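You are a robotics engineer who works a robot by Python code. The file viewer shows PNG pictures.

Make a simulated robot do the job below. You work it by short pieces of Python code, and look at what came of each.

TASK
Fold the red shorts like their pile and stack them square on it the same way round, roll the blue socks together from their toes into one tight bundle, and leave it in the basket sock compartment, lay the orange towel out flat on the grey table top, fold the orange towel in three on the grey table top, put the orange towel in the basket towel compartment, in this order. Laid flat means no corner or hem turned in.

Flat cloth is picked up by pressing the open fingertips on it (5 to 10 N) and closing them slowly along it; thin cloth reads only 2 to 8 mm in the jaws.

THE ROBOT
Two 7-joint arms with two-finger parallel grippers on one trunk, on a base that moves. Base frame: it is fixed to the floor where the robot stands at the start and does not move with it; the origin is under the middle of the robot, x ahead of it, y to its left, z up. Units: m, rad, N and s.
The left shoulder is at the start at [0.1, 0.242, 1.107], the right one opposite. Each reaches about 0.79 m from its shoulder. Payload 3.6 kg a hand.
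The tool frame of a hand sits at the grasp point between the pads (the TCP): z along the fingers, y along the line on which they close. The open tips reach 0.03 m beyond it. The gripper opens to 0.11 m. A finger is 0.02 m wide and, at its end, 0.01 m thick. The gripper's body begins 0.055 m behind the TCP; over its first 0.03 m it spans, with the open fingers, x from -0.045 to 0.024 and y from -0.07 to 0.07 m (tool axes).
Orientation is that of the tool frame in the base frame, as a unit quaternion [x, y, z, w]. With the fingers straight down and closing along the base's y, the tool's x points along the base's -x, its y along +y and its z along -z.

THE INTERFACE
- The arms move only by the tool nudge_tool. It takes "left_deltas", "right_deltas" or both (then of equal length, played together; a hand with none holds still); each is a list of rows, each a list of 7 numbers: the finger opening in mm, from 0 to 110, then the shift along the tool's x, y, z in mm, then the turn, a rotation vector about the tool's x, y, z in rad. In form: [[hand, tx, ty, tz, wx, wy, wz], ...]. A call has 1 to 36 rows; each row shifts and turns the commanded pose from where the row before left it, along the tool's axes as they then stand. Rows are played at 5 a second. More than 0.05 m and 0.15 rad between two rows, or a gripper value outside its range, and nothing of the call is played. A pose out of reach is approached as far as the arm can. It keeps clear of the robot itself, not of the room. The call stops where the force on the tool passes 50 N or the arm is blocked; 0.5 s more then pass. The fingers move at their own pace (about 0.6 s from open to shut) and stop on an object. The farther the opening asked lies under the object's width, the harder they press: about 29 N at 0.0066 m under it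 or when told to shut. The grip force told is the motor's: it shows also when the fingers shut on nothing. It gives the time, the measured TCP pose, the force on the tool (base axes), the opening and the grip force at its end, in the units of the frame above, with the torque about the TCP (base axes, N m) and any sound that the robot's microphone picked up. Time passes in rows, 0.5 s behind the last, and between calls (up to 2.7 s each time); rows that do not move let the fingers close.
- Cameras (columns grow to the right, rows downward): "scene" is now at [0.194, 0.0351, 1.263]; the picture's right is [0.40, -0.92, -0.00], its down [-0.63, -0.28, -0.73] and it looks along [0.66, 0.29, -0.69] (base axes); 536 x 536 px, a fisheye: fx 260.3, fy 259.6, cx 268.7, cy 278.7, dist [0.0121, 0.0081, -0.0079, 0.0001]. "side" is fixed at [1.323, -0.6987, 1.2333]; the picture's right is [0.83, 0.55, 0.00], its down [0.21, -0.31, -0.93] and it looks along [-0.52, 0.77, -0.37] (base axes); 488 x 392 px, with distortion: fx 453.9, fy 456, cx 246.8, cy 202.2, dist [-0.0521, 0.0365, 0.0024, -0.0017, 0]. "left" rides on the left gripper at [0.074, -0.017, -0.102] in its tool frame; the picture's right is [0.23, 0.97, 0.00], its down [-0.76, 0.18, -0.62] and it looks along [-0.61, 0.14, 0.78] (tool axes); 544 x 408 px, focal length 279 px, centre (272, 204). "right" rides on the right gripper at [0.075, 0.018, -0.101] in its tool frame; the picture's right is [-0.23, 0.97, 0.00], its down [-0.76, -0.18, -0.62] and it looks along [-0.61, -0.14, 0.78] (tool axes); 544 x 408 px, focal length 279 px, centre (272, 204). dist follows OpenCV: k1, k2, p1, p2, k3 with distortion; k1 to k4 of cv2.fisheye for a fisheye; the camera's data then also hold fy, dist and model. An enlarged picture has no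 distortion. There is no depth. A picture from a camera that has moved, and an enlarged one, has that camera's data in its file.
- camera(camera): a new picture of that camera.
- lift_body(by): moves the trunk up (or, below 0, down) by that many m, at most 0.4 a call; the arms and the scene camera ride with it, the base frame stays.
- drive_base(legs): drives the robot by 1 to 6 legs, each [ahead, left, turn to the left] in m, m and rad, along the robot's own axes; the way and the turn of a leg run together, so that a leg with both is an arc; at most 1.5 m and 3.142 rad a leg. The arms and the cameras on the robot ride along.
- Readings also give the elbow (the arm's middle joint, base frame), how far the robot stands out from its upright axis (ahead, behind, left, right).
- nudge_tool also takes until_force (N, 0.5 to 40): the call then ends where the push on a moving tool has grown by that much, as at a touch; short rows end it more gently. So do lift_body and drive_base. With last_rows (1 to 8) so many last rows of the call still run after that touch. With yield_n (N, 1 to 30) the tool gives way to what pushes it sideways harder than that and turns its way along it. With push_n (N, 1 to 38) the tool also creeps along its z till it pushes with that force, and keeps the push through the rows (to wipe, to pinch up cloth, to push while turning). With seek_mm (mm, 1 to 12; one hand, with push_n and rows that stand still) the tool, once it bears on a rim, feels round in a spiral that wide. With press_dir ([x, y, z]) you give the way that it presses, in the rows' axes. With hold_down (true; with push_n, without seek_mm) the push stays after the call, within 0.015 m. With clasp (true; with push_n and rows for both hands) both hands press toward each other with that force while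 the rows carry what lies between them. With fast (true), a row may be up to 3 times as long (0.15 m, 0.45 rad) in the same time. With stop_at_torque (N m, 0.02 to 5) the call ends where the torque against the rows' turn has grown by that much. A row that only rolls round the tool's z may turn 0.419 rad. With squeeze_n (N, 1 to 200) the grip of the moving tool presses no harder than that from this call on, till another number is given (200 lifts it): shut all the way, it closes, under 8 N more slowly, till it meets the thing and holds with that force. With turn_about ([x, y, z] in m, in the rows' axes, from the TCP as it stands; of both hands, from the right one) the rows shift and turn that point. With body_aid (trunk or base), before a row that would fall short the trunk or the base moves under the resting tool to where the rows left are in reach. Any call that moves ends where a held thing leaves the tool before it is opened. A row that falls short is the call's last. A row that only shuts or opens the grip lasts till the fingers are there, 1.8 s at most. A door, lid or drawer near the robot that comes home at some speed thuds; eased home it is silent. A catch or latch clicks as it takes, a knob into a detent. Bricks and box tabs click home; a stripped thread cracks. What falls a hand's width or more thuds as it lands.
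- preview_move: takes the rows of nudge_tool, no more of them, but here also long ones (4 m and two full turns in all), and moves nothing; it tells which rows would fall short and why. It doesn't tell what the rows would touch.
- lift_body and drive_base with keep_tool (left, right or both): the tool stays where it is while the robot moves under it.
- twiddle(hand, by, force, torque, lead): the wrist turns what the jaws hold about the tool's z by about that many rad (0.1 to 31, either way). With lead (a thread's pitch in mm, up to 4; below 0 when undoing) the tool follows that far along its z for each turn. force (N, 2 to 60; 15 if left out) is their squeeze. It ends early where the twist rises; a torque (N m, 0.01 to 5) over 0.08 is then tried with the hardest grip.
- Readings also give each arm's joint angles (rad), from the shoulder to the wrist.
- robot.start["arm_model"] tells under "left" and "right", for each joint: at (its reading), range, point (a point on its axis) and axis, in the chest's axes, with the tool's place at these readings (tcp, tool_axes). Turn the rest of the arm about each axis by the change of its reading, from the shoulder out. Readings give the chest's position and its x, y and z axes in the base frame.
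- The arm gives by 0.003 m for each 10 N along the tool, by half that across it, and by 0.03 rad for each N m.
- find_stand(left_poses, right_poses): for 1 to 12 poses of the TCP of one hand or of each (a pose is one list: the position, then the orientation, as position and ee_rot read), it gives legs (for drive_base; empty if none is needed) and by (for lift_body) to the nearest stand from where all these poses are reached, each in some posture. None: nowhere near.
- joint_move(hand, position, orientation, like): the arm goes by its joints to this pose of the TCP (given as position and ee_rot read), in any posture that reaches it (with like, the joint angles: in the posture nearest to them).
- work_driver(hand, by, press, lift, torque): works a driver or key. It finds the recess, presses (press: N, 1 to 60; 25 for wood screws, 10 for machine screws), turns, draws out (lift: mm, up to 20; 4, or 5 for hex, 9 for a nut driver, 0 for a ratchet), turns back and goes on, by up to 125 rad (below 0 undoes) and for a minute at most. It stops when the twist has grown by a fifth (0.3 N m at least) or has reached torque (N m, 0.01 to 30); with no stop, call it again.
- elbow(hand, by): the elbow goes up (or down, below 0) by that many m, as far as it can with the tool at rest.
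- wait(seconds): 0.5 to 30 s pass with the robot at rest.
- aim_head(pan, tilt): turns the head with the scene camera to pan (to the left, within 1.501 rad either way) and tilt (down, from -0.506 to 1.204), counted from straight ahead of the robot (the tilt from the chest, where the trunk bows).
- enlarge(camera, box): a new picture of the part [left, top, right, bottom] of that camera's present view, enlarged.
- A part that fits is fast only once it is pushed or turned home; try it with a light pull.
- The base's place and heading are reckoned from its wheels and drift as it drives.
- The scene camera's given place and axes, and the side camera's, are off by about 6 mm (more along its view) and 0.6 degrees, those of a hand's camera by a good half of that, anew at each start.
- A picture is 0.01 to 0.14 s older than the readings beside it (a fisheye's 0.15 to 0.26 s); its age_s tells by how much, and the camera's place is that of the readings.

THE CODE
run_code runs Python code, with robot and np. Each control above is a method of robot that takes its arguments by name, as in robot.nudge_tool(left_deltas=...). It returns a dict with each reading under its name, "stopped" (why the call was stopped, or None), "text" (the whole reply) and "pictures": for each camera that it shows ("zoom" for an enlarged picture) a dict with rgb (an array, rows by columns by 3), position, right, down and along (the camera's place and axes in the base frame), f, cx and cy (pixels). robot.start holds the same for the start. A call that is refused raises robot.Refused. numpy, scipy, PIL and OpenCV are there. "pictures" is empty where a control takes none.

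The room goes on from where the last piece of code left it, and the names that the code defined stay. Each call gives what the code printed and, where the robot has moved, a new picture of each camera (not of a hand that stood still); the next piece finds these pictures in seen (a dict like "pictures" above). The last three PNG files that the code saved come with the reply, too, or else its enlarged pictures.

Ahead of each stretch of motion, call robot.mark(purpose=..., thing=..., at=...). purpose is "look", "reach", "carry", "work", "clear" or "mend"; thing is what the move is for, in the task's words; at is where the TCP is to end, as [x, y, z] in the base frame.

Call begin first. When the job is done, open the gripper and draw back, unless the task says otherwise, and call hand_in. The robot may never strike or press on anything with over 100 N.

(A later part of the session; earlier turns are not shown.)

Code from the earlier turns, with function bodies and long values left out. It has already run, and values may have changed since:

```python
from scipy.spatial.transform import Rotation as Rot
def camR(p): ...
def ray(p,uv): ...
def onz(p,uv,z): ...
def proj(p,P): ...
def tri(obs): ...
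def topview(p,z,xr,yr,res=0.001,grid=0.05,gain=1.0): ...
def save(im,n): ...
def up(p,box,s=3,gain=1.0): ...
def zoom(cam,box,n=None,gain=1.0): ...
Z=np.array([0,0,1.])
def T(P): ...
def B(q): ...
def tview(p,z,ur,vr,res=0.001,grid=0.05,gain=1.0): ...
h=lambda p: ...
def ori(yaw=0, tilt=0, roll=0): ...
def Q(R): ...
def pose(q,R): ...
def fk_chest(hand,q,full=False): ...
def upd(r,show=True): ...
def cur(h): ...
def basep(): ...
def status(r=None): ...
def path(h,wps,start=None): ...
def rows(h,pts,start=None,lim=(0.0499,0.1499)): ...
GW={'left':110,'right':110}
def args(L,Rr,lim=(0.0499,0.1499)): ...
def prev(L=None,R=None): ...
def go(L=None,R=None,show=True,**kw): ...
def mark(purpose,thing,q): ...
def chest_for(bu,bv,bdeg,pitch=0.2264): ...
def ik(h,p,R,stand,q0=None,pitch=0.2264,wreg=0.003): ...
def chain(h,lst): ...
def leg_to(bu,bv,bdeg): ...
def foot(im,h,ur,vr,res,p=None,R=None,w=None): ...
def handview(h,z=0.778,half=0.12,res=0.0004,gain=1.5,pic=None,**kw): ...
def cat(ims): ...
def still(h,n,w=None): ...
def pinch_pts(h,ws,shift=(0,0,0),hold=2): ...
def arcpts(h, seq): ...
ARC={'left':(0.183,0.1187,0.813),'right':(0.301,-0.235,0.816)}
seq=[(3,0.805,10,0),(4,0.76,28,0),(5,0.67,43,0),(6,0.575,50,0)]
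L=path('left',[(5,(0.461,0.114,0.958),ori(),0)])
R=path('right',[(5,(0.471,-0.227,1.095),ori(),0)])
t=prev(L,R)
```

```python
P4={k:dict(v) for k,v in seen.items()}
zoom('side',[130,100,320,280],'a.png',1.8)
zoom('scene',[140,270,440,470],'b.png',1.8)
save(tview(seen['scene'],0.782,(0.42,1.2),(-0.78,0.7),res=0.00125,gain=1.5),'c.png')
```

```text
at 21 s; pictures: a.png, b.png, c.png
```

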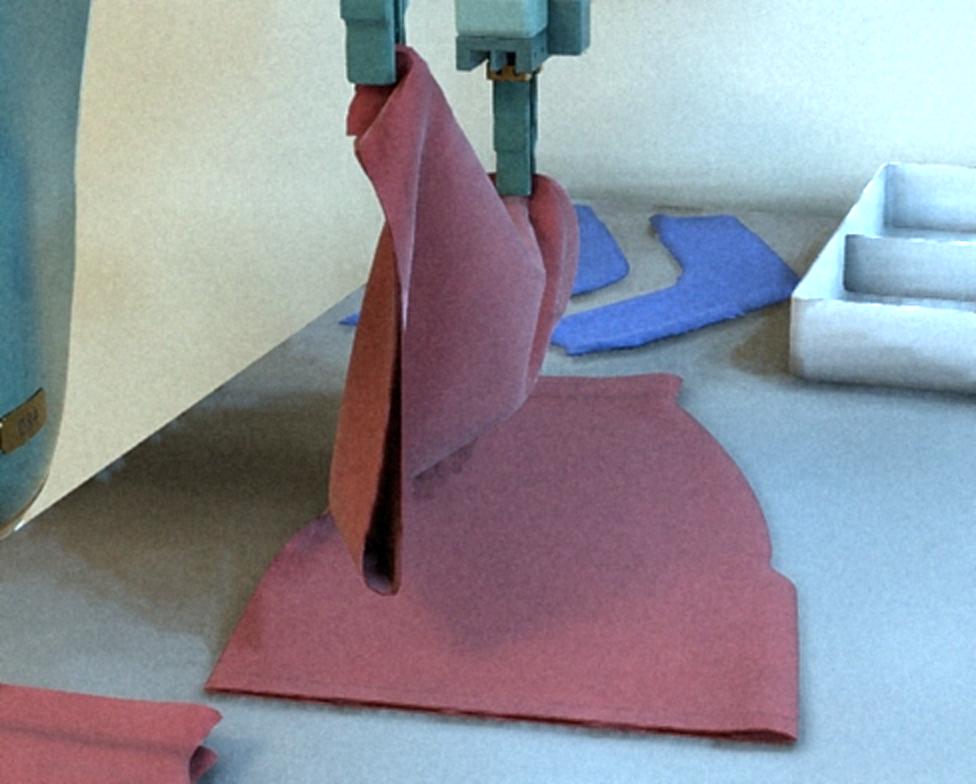

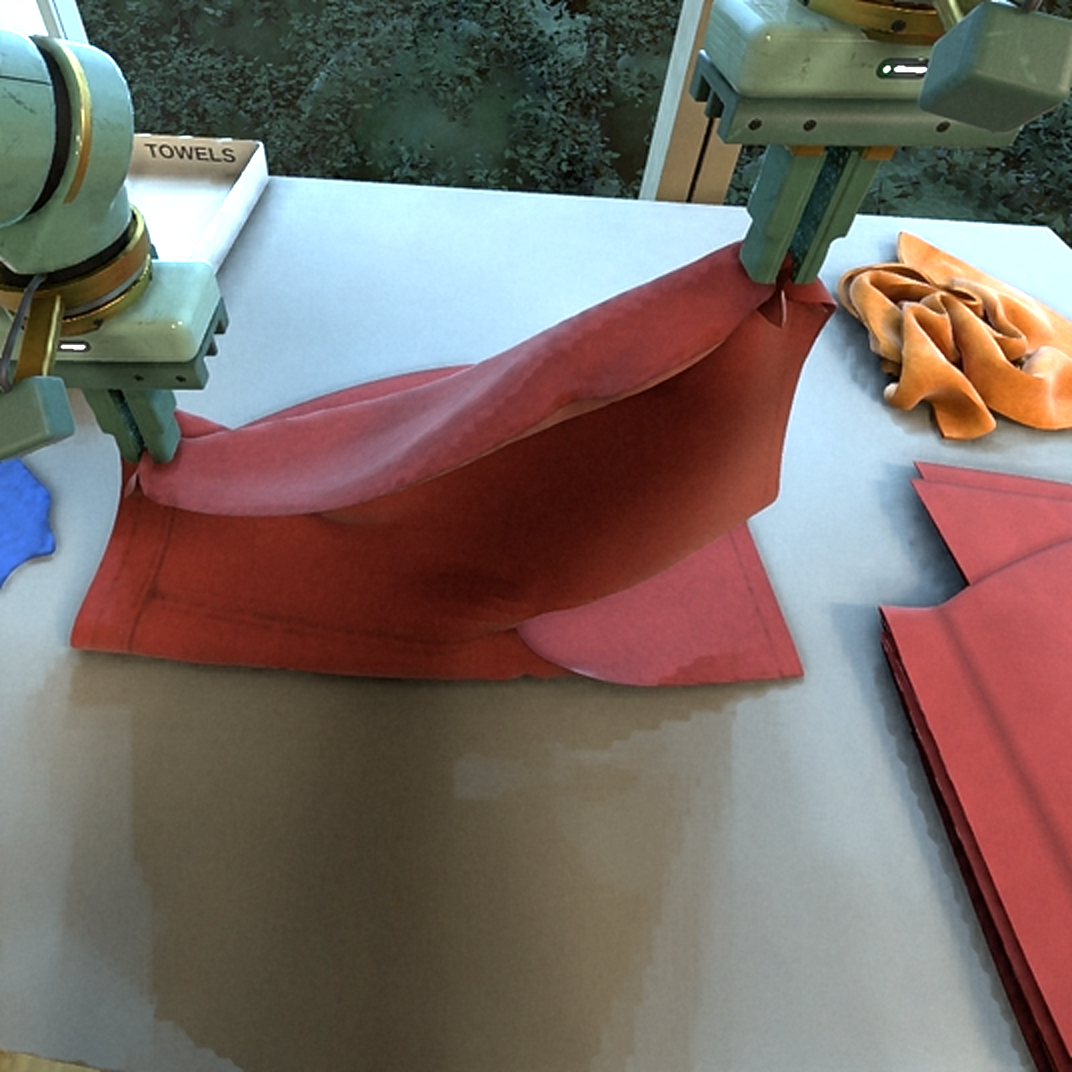

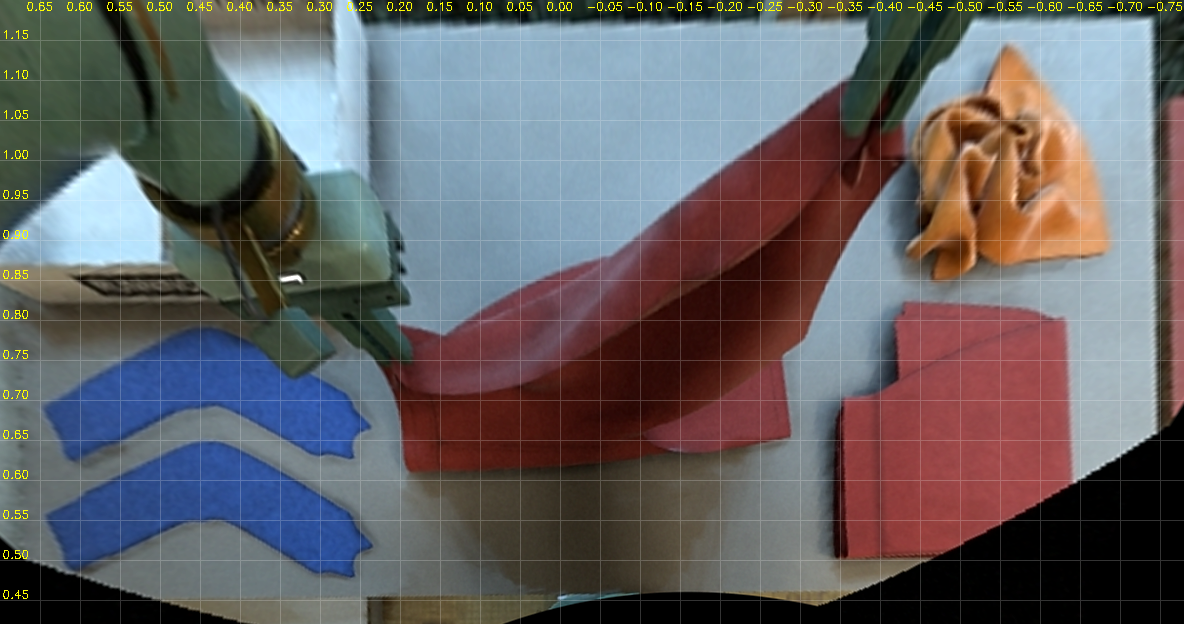

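```python
za=zoom('side',[130,100,320,280]); zb=zoom('scene',[140,270,440,470])
X,e=tri([(za,h((385,592))),(zb,h((778,500)))]); print(T(X),e)
X,e=tri([(za,h((207,690))),(zb,h((803,676)))]); print(T(X),e)
X,e=tri([(za,h((330,515))),(zb,h((520,628)))]); print(T(X),e)
print(T(onz(za,h([(795,742),(680,377)]),0.783)))
for tl,tr in((-40,-10),(-40,-20),(-55,-30)):
    L=path('left',[(5,(0.61,0.122,0.945),ori(6,-5),0),(6,(0.68,0.128,0.91),ori(6,tl*0.55),0),(6,(0.735,0.134,0.85),ori(6,tl),0)])
    R=path('right',[(5,(0.655,-0.215,1.04),ori(6,-5),0),(6,(0.785,-0.205,0.97),ori(6,tr*0.7),0),(6,(0.88,-0.198,0.86),ori(6,tr),0)])
    prev(L,R)
```

```text
[ 0.7402 -0.2839  0.8324] [0.0022, 0.0022]
[ 0.6528 -0.2941  0.7725] [0.0051, 0.0051]
[ 0.6442 -0.1122  0.7907] [0.012, 0.012]
[[ 0.9324 -0.2805  0.783 ]
 [ 0.7616  0.1734  0.783 ]]
PREVIEW: every row is in reach
PREVIEW: right hand would fall short: row 15, 16, 17 (row 15: joint 7 at its end (1 is at the shoulder); short by 0.026 m and 0.017 rad; another posture of the arm reaches the last pose; with body_aid the robot looks for a place from which the rows are in reach)
PREVIEW: left hand would fall short: row 13, 14, 15, 16, 17 (row 13: joint 5 at its end (1 is at the shoulder); short by 0.014 m and 0.07 rad; another posture of the arm reaches the last pose; with body_aid the robot looks for a place from which the rows are in reach)
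right hand would fall short: row 13, 14, 15, 16, 17 (row 13: joint 7 at its end (1 is at the shoulder); short by 0.021 m and 0.035 rad; another posture of the arm reaches the last pose; with body_aid the robot looks for a place from which the rows are in reach)
at 21 s; pictures: scene, side, 057_zoom.png, 058_zoom.png
```

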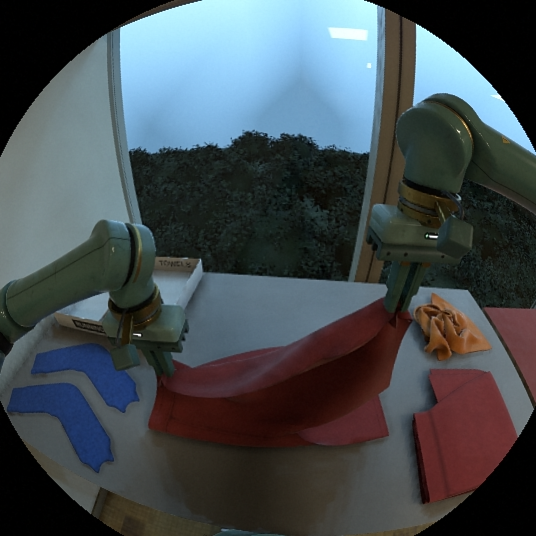

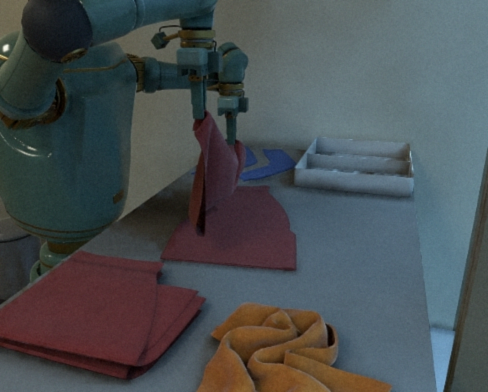

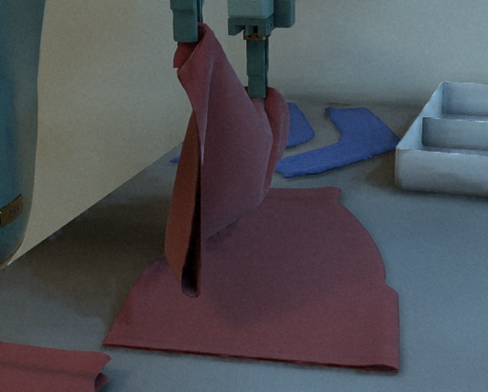

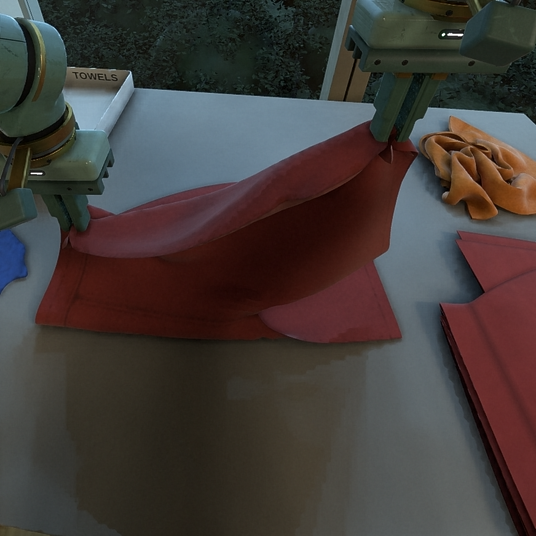

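```python
L=path('left',[(5,(0.605,0.120,0.945),ori(6,-5),0),(2,(0.615,0.121,0.935),ori(6,-10),0),(5,(0.67,0.127,0.905),ori(6,-25),0),(6,(0.728,0.133,0.85),ori(6,-40),0)])
R=path('right',[(5,(0.63,-0.218,1.05),ori(6,-3),0),(2,(0.655,-0.216,1.025),ori(6,-5),0),(5,(0.775,-0.207,0.965),ori(6,-9),0),(6,(0.868,-0.199,0.865),ori(6,-12),0)])
t=prev(L,R)
if 'short' not in t:
    mark('work','red shorts',R[-1][0]); r=go(L,R)
```

```text
PREVIEW: every row is in reach
  > left joints allow a turn about the tool's z of: [4.712, -1.396]
  > right joints allow a turn about the tool's z of: [6.283, 0.0]
left p [0.7271 0.1335 0.85  ] z [-0.63 -0.   -0.78] y [-0.08  0.99  0.06] w 0.0060 gf 20.2 F [ 0.1 -0.1 -0.1] q [ 1.61  0.42 -1.62  1.22  2.86 -2.48  1.8 ] elb [0.61 0.29 1.05]
right p [ 0.8678 -0.1996  0.8646] z [-0.21  0.   -0.98] y [-0.1   0.99  0.02] w 0.0082 gf 26.5 F [-0.5  0.3  0. ] q [ 1.83  0.43 -1.84  1.17 -1.85  1.8  -2.99] elb [ 0.7  -0.39  1.11]
t 24.9 base [ 0.2627 -0.1017  7.1781] chest [ 0.3431 -0.0884  1.1107]
at 25 s; pictures: scene, right, left, side
```

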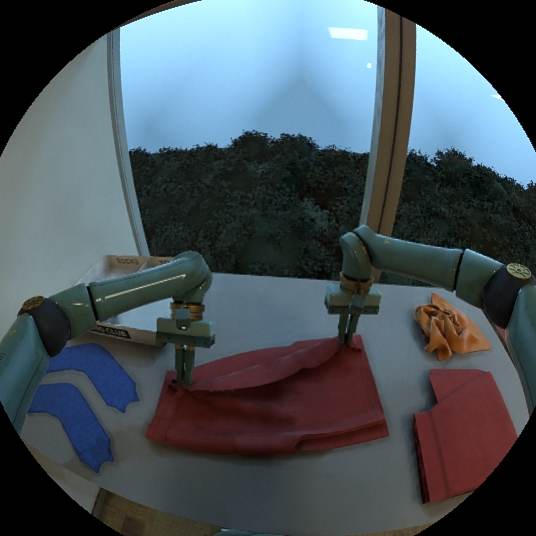

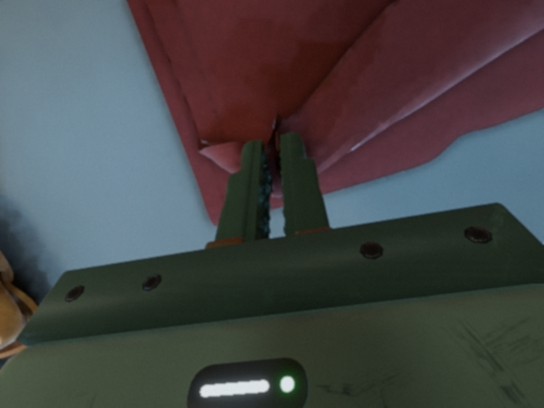

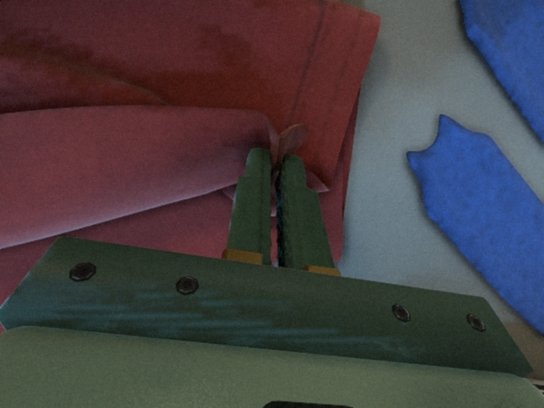

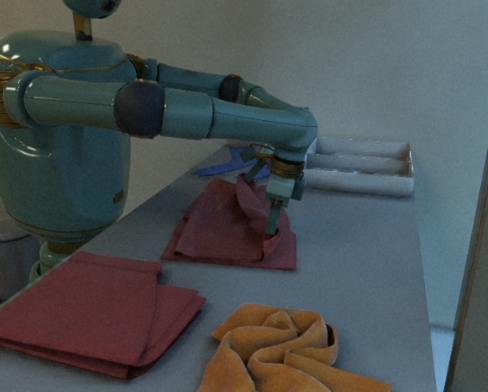

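```python
zoom('side',[150,150,310,280],'a.png',1.8)
zoom('scene',[140,300,410,470],'b.png',1.8)
save(tview(seen['scene'],0.786,(0.5,1.0),(-0.4,0.3),res=0.0007,gain=1.7),'c.png')
```

```text
at 25 s; pictures: a.png, b.png, c.png
```

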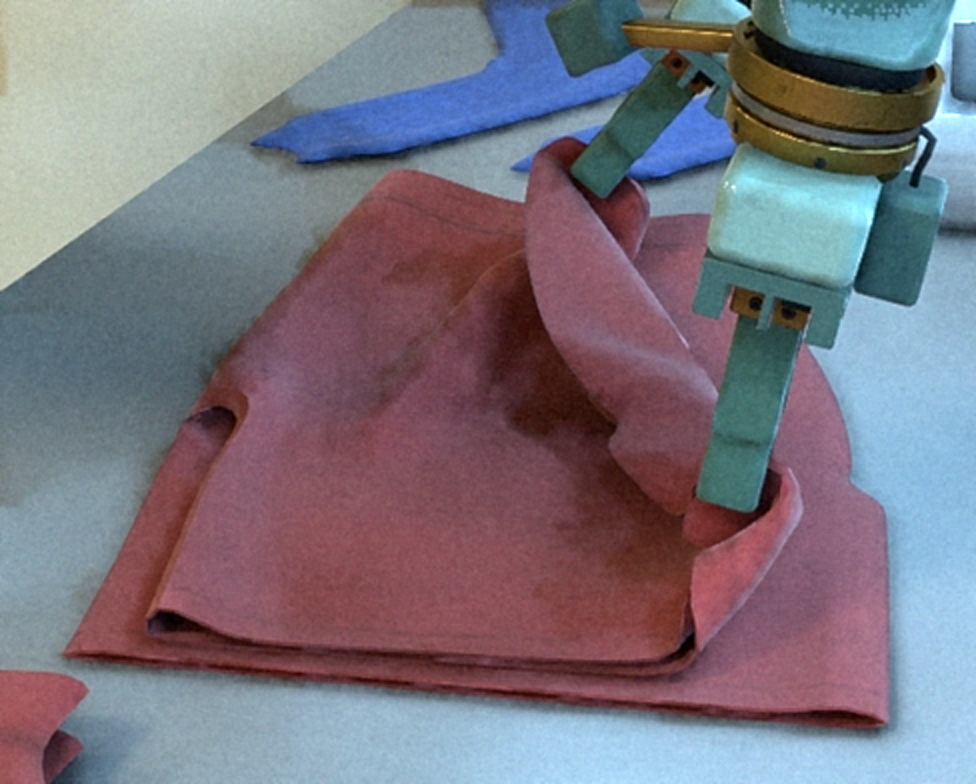

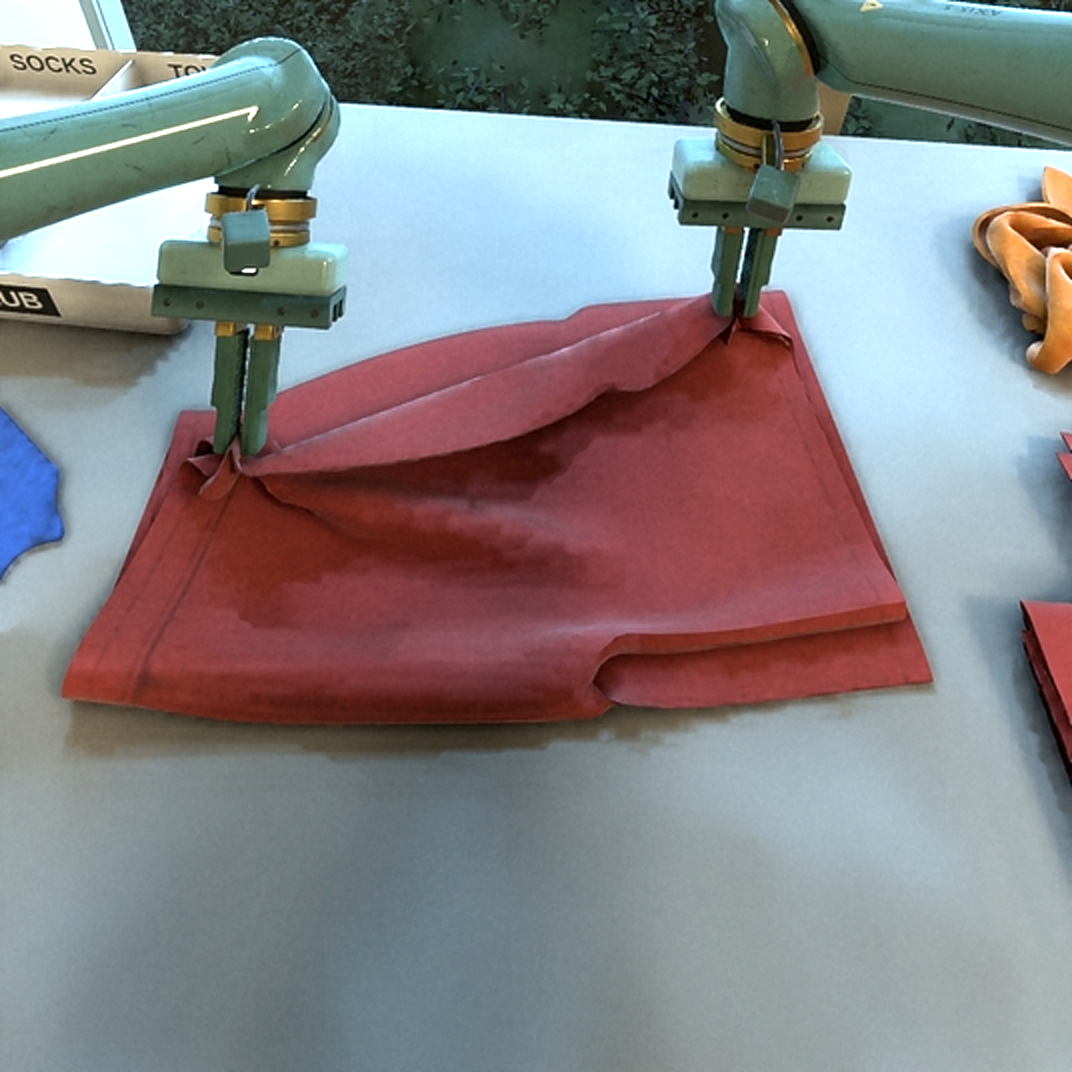

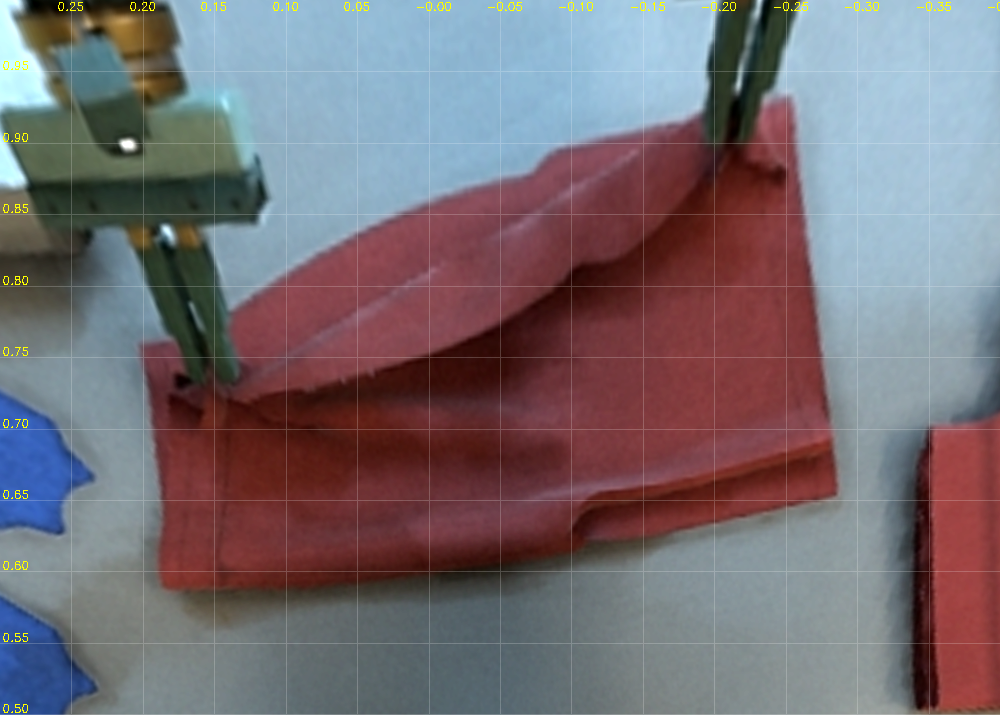

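```python
L=path('left',[(3,(0.735,0.142,0.852),ori(6,-36),40),(4,(0.785,0.142,0.875),ori(6,-15),55),(4,(0.79,0.13,0.96),ori(6,0),55)])
R=path('right',[(3,(0.872,-0.207,0.862),ori(6,-8),40),(4,(0.925,-0.207,0.885),ori(6,10),55),(4,(0.90,-0.23,0.97),ori(6,15),55)])
t=prev(L,R)
if 'short' not in t:
    mark('clear','red shorts',R[-1][0]); r=go(L,R)
```

```text
PREVIEW: every row is in reach
  > left joints allow a turn about the tool's z of: [5.236, -1.92]
  > right joints allow a turn about the tool's z of: [6.109, -0.349]
left p [0.7897 0.1298 0.9607] z [ 0.  0. -1.] y [-0.11  0.99  0.  ] w 0.0550 gf 0.0 F [ 0.1 -0.2 -0.5] q [ 1.73  0.57 -1.33  1.6   2.3  -2.22  1.79] elb [0.59 0.33 1.09]
right p [ 0.9007 -0.2293  0.9697] z [ 0.26  0.   -0.97] y [-0.1   0.99 -0.02] w 0.0552 gf 0.0 F [0.1 0.1 0. ] q [ 2.06  0.64 -1.8   1.54 -2.07  1.63 -2.71] elb [ 0.67 -0.46  1.17]
t 27.9 base [ 0.2627 -0.1017  7.1781] chest [ 0.3433 -0.0882  1.1106]
at 28 s; pictures: scene, right, left, side
```

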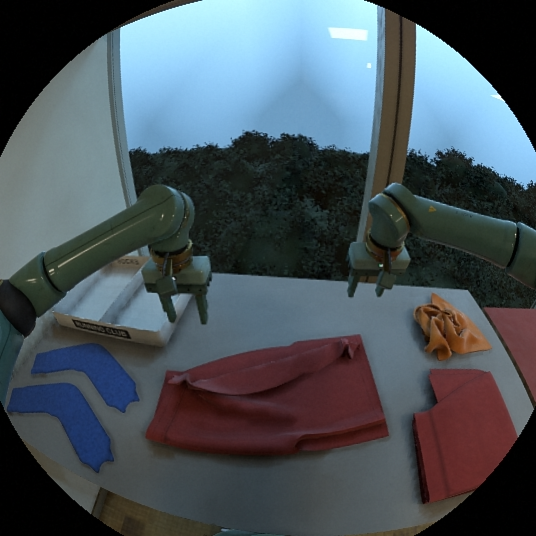

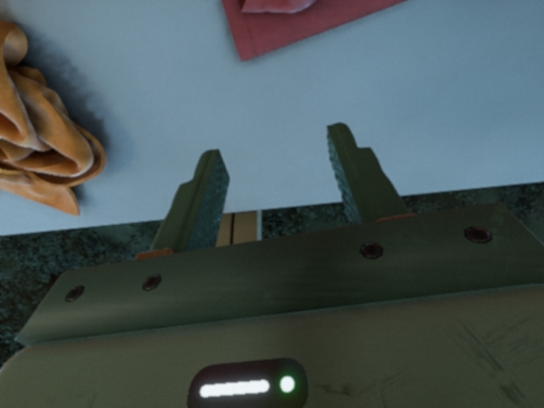

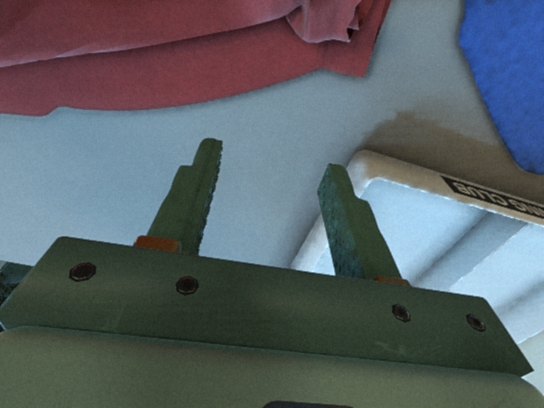

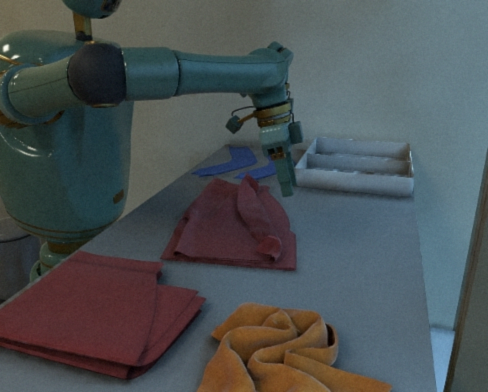

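```python
P5={k:dict(v) for k,v in seen.items()}
za=zoom('side',[170,160,310,275],'a.png',1.8)
zb=zoom('scene',[150,310,380,430],'b.png',1.8)
save(tview(seen['scene'],0.795,(0.5,1.0),(-0.4,0.3),res=0.0007,gain=1.7),'c.png')
```

```text
at 28 s; pictures: a.png, b.png, c.png
```

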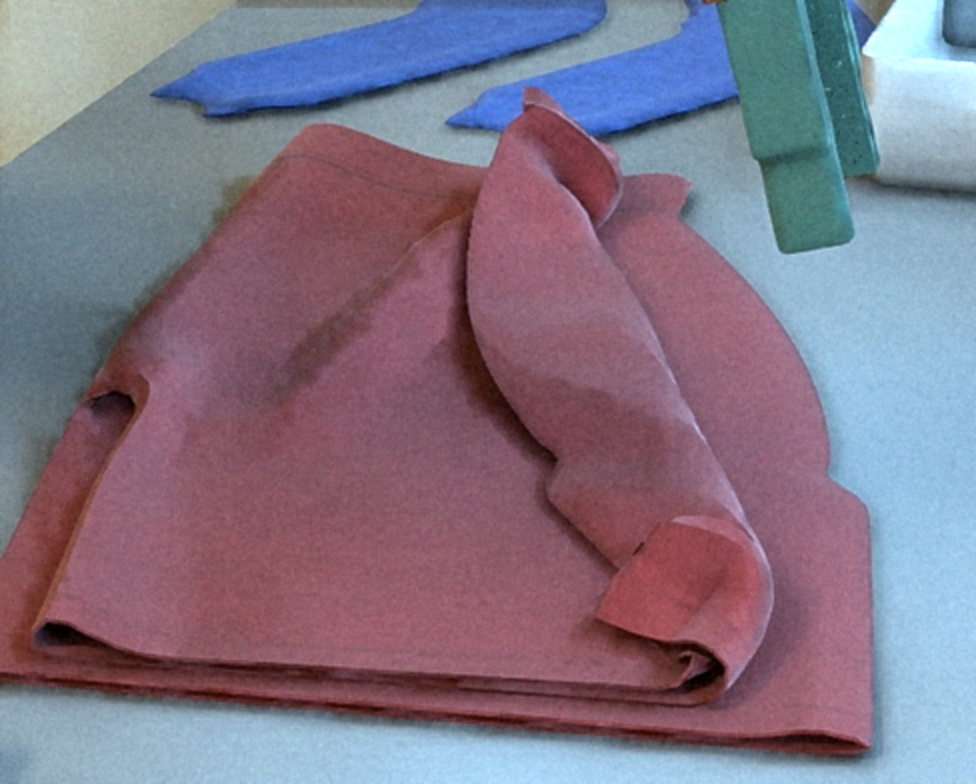

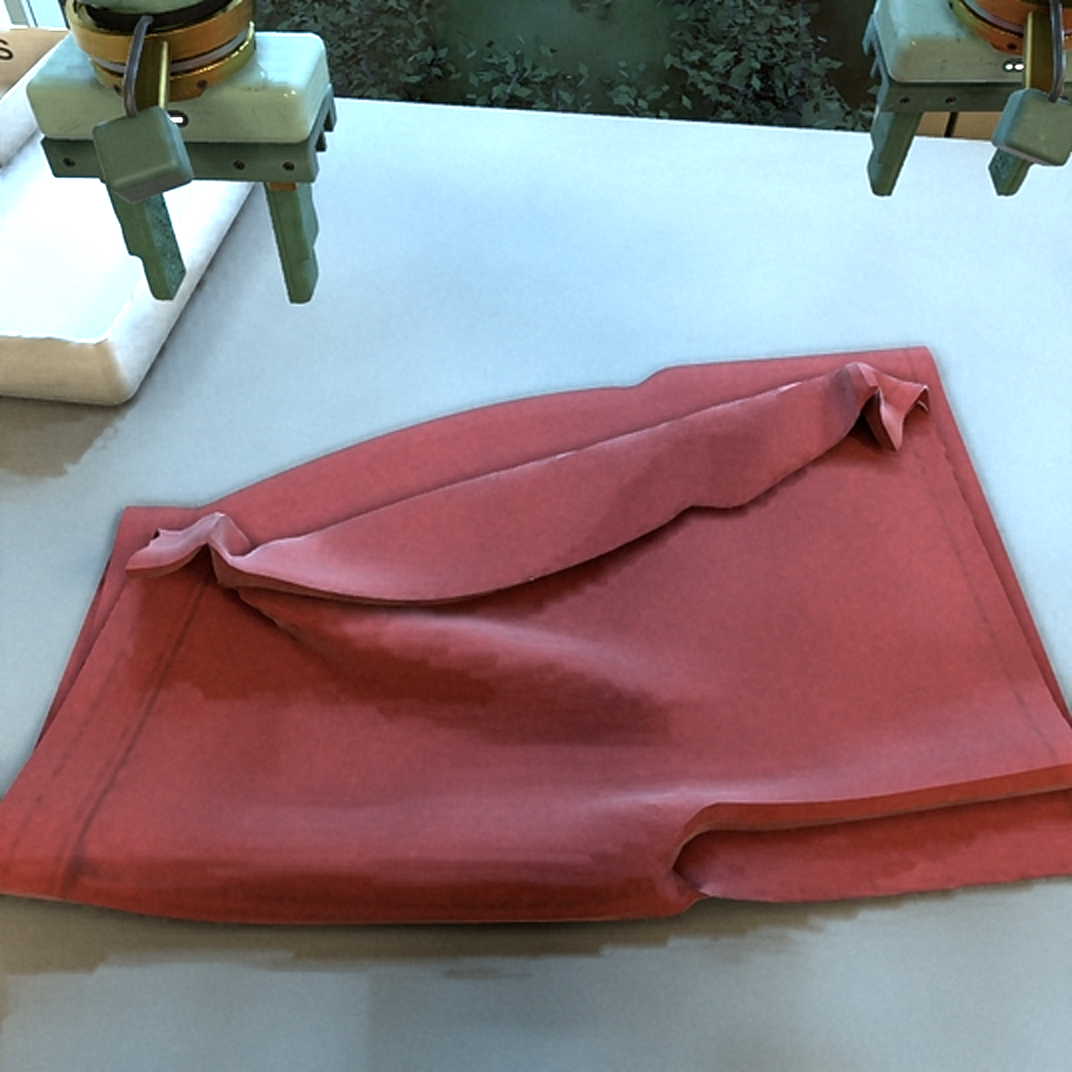

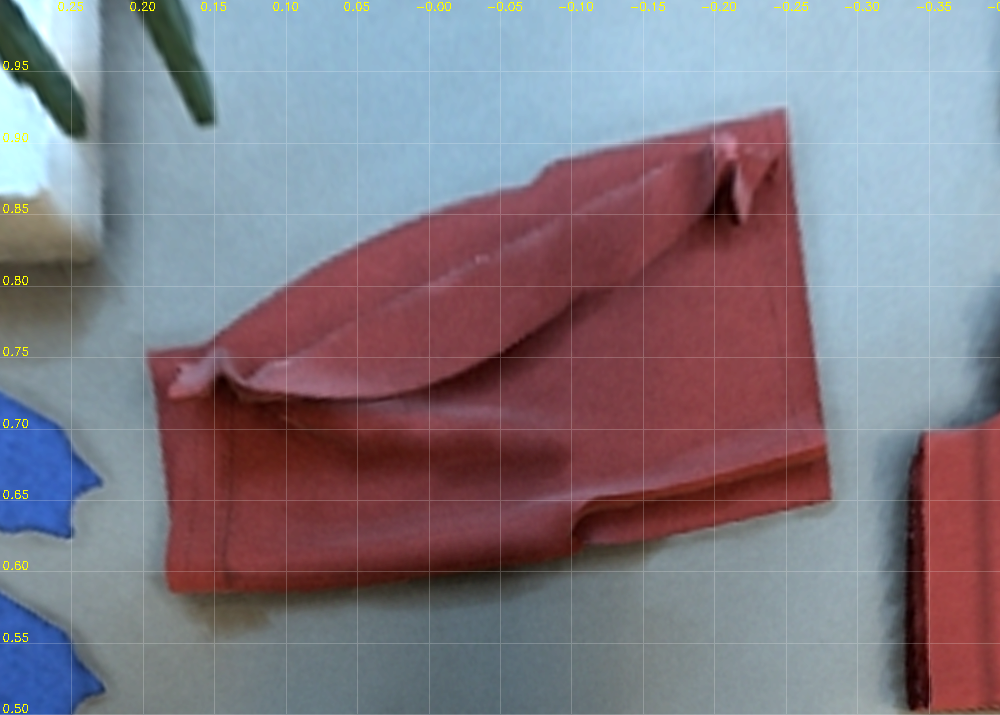

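```python
for a,b in [((697,506),(556,460)),((745,505),(548,492)),((897,448),(597,618)),((128,572),(527,90)),((122,507),(688,180)),((930,348),(870,750)),((668,367),(868,505))]:
    X,e=tri([(zb,h(a)),(za,h(b))]); print(T(X),e)
# edge curve: cut the side-camera rays with the head-camera rays by nearest approach
ea=[(250,590),(330,600),(420,602),(500,590),(600,555),(660,522)]
eb=np.array([(500,135),(483,185),(470,230),(468,290),(478,345),(505,400),(530,435),(556,460)],float)
eb=np.vstack([np.linspace(eb[i],eb[i+1],10) for i in range(len(eb)-1)])
for a in ea:
    c=[tri([(zb,h(a)),(za,h(b))]) for b in eb]; i=np.argmin([abs(k[1][0]-0.003) for k in c]); print(a,T(c[i][0]),c[i][1])
```

```text
[ 0.7938 -0.1114  0.7839] [0.0054, 0.0054]
[ 0.7983 -0.1373  0.7837] [0.0049, 0.0049]
[ 0.842  -0.2248  0.7875] [0.0063, 0.0063]
[0.6984 0.1585 0.8249] [0.0046, 0.0046]
[0.7589 0.2047 0.7755] [0.0055, 0.0055]
[ 0.9337 -0.2605  0.776 ] [0.0049, 0.0049]
[ 0.8991 -0.0923  0.7731] [0.0049, 0.0049]
(250, 590) [0.702  0.1015 0.8179] [0.0034, 0.0034]
(330, 600) [0.7064 0.0651 0.8219] [0.0031, 0.0031]
(420, 602) [0.7134 0.0241 0.8168] [0.0031, 0.0031]
(500, 590) [ 0.7278 -0.0132  0.7982] [0.0031, 0.0031]
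(600, 555) [ 0.7447 -0.0609  0.8112] [0.0029, 0.0029]
(660, 522) [ 0.7526 -0.089   0.8325] [0.003, 0.003]
at 28 s; pictures: none, as the robot has not moved
```

```python
def oriy(yaw=0,tilt=0,roll=0):
    # yaw about z, then tilt about the hand's own closing axis (fingers lean to the hand's forward), roll about its forward axis
    return Rot.from_rotvec(Z*np.radians(yaw)).as_matrix()@ori(0,tilt,roll)
def tip(q,R,w=0):
    """TCP for the tips' middle at q[:2] and their lowest edge at q[2]"""
    q=np.array(q,float); x,y,z=T(R[:,0]),T(R[:,1]),T(R[:,2])
    return q-0.03*z+np.array([0,0,0.01*abs(x[2])+(w/2000+0.01)*abs(y[2])])
def W(n,q,R,w): return (n,tip(q,R,w),R,w)
L=path('left',[W(6,(0.665,0.075,0.875),oriy(20,12),95),W(4,(0.655,0.07,0.797),oriy(20,20),95),W(5,(0.735,0.095,0.792),oriy(20,20),95),W(6,(0.82,0.12,0.795),oriy(20,10),95),W(4,(0.80,0.09,0.90),oriy(12,5),95)])
R=path('right',[W(6,(0.755,-0.18,0.875),oriy(12,15),95),W(4,(0.74,-0.178,0.798),oriy(12,20),95),W(5,(0.85,-0.167,0.796),oriy(12,20),95),W(6,(0.965,-0.155,0.80),oriy(12,20),95),W(4,(0.93,-0.19,0.91),oriy(10,15),95)])
t=prev(L,R)
if 'short' not in t:
    mark('mend','red shorts',R[20][0]); r=go(L,R)
```

```text
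PREVIEW: every row is in reach
  > left joints allow a turn about the tool's z of: [5.236, -1.745]
  > right joints allow a turn about the tool's z of: [6.109, -0.175]
left p [0.7974 0.0886 0.9303] z [ 0.08  0.02 -1.  ] y [-0.2   0.98  0.  ] w 0.0948 gf 0.1 F [-0.1  0.  -0.4] q [ 1.72  0.49 -1.41  1.63  2.11 -2.05  1.89] elb [0.6  0.31 1.09]
right p [ 0.9222 -0.1918  0.9412] z [ 0.26  0.05 -0.96] y [-0.18  0.98 -0.  ] w 0.0953 gf 0.1 F [ 0.1 -0.1  0. ] q [ 1.98  0.53 -1.81  1.4  -2.03  1.51 -2.74] elb [ 0.69 -0.42  1.15]
t 33.2 base [ 0.2627 -0.1017  7.1781] chest [ 0.3434 -0.0882  1.1103]
at 33 s; pictures: scene, right, left, side
```

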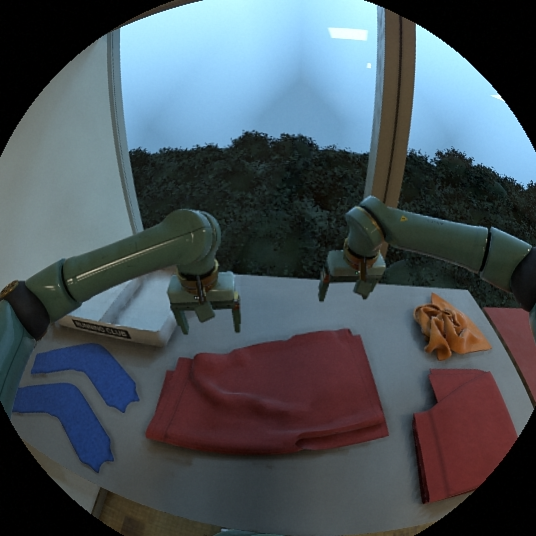

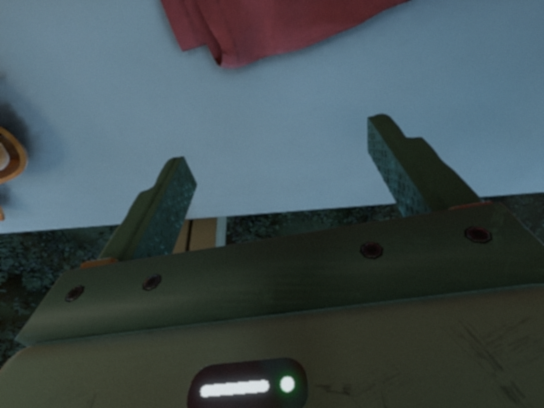

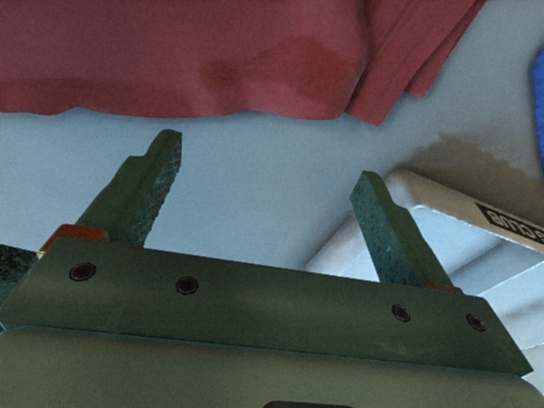

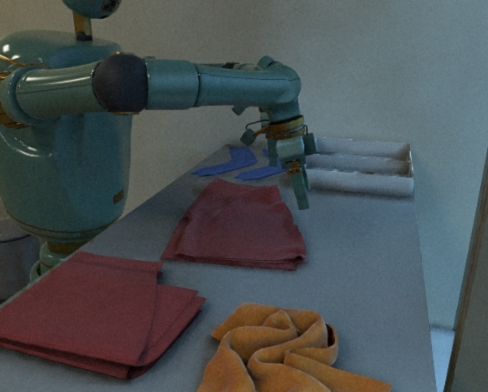

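```python
P6={k:dict(v) for k,v in seen.items()}
za=zoom('side',[160,160,320,280],'a.png',1.8)
zb=zoom('scene',[140,310,400,460],'b.png',1.8)
save(tview(zb,0.785,(0.5,1.0),(-0.4,0.3),res=0.0007,gain=1.7),'c.png')
```

```text
at 33 s; pictures: a.png, b.png, c.png
```

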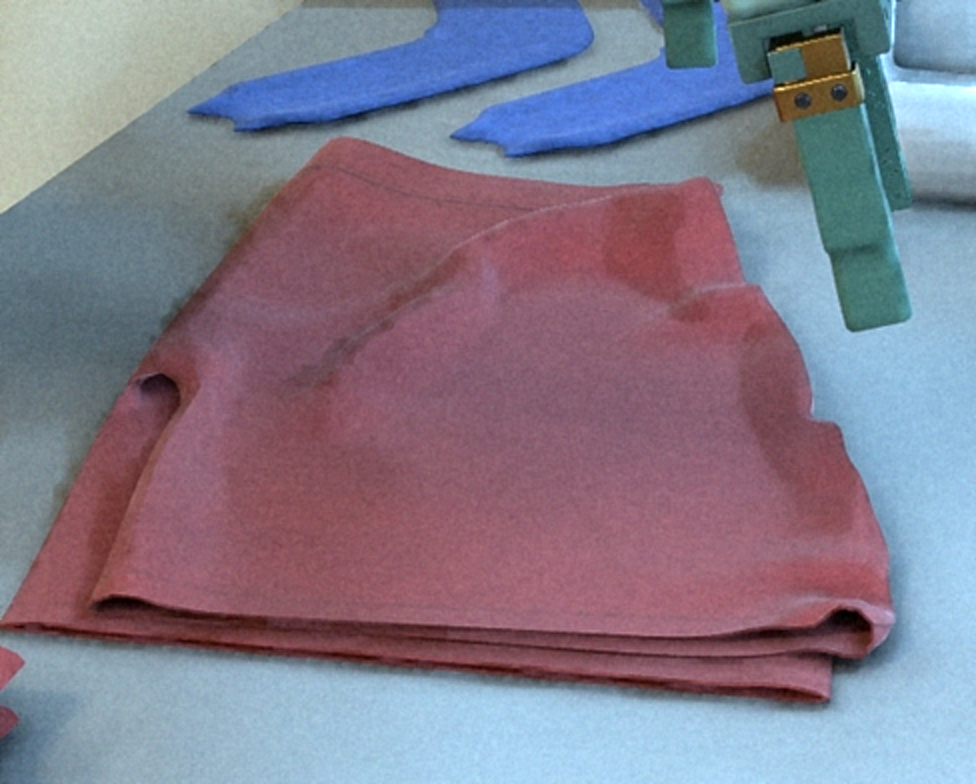

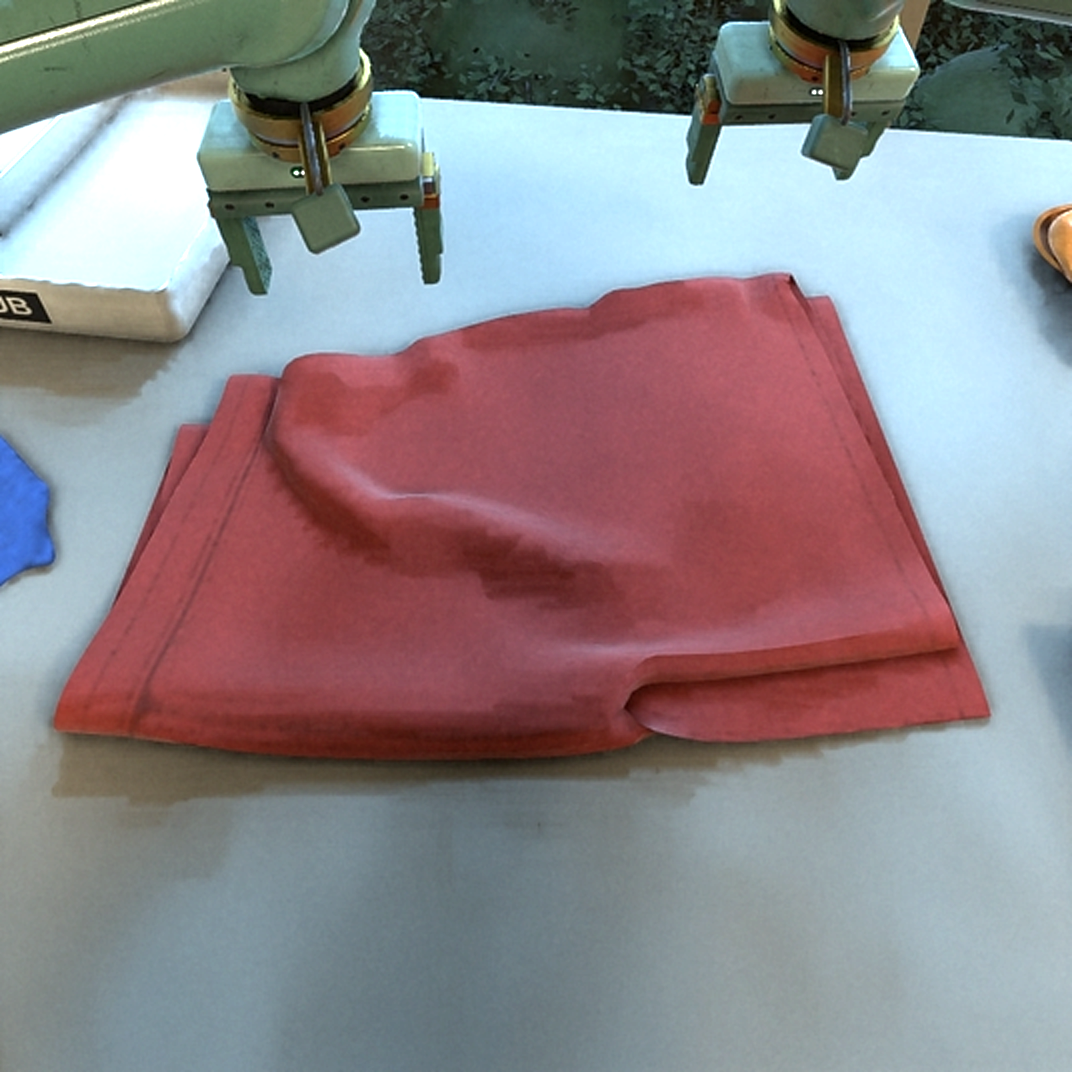

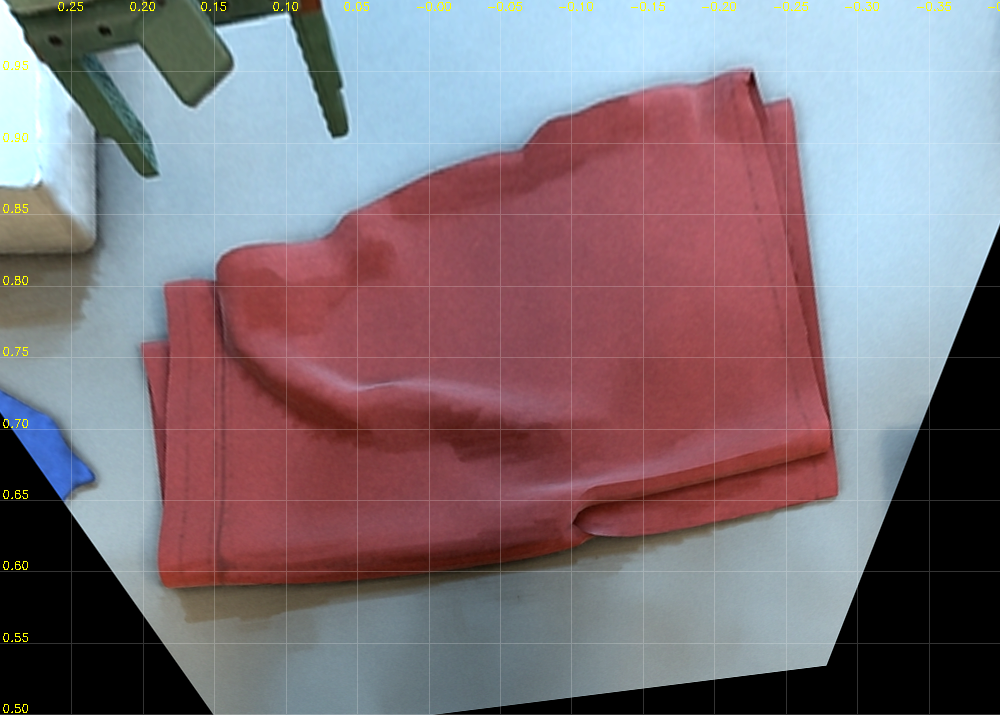

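```python
L=path('left',[W(5,(0.70,0.105,0.85),oriy(4,0),95),W(4,(0.68,0.11,0.792),oriy(2,0),95)])
R=path('right',[W(5,(0.77,-0.19,0.86),oriy(8,3),95),W(4,(0.735,-0.19,0.796),oriy(8,0),95)])
t=prev(L,R)
if 'short' not in t:
    mark('mend','red shorts',R[-1][0]); r=go(L,R,show=False)
    r=go(still('left',3),still('right',3),push_n=2.5)
    def slide(h,d,n):
        p,R=cur(h); return [(p+np.array(d)*(i+1)/n,R,GW[h]) for i in range(n)]
    r=go(slide('left',(-0.03,0,0),5),slide('right',(-0.028,-0.007,0),5),push_n=2.5)
    za=zoom('side',[150,160,320,280],'a.png',1.8)
    save(tview(robot.camera(camera='scene')['pictures']['scene'],0.785,(0.5,1.0),(-0.4,0.3),res=0.0007,gain=1.7),'c.png')
```

```text
PREVIEW: every row is in reach
  > left joints allow a turn about the tool's z of: [5.236, -1.222]
  > right joints allow a turn about the tool's z of: [5.76, -0.873]
left p [0.6795 0.1102 0.8198] z [-0. -0. -1.] y [-0.04  1.   -0.  ] w 0.0948 gf 0.1 F [ 0.1 -0.2  0.4] q [ 1.42  0.72 -1.46  2.04  1.88 -1.91  1.84] elb [0.54 0.37 1.02]
right p [ 0.7346 -0.1891  0.8251] z [-0.01 -0.01 -1.  ] y [-0.13  0.99 -0.01] w 0.0953 gf 0.0 F [-0.1 -0.1  0.1] q [ 1.79  0.65 -1.87  1.97 -2.14  1.55 -2.27] elb [ 0.68 -0.46  1.1 ]
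t 36.5 base [ 0.2627 -0.1017  7.1781] chest [ 0.3429 -0.0883  1.1114]
  > left joints allow a turn about the tool's z of: [5.236, -1.047]
  > right joints allow a turn about the tool's z of: [5.76, -0.873]
left p [0.6494 0.1094 0.816 ] z [-0. -0. -1.] y [-0.04  1.   -0.  ] w 0.0948 gf 0.0 F [ 1.1 -0.4  1.6] q [ 1.41  0.76 -1.49  2.15  1.85 -1.91  1.91] elb [0.53 0.38 1.02]
right p [ 0.7072 -0.1964  0.8207] z [-0.   -0.01 -1.  ] y [-0.13  0.99 -0.01] w 0.0953 gf 0.1 F [0.4 0.4 0.3] q [ 1.78  0.69 -1.89  2.08 -2.19  1.55 -2.19] elb [ 0.67 -0.47  1.1 ]
t 38.0 base [ 0.2627 -0.1017  7.1781] chest [ 0.343  -0.0884  1.1114]
at 38 s; pictures: scene, right, left, side, a.png, c.png
```

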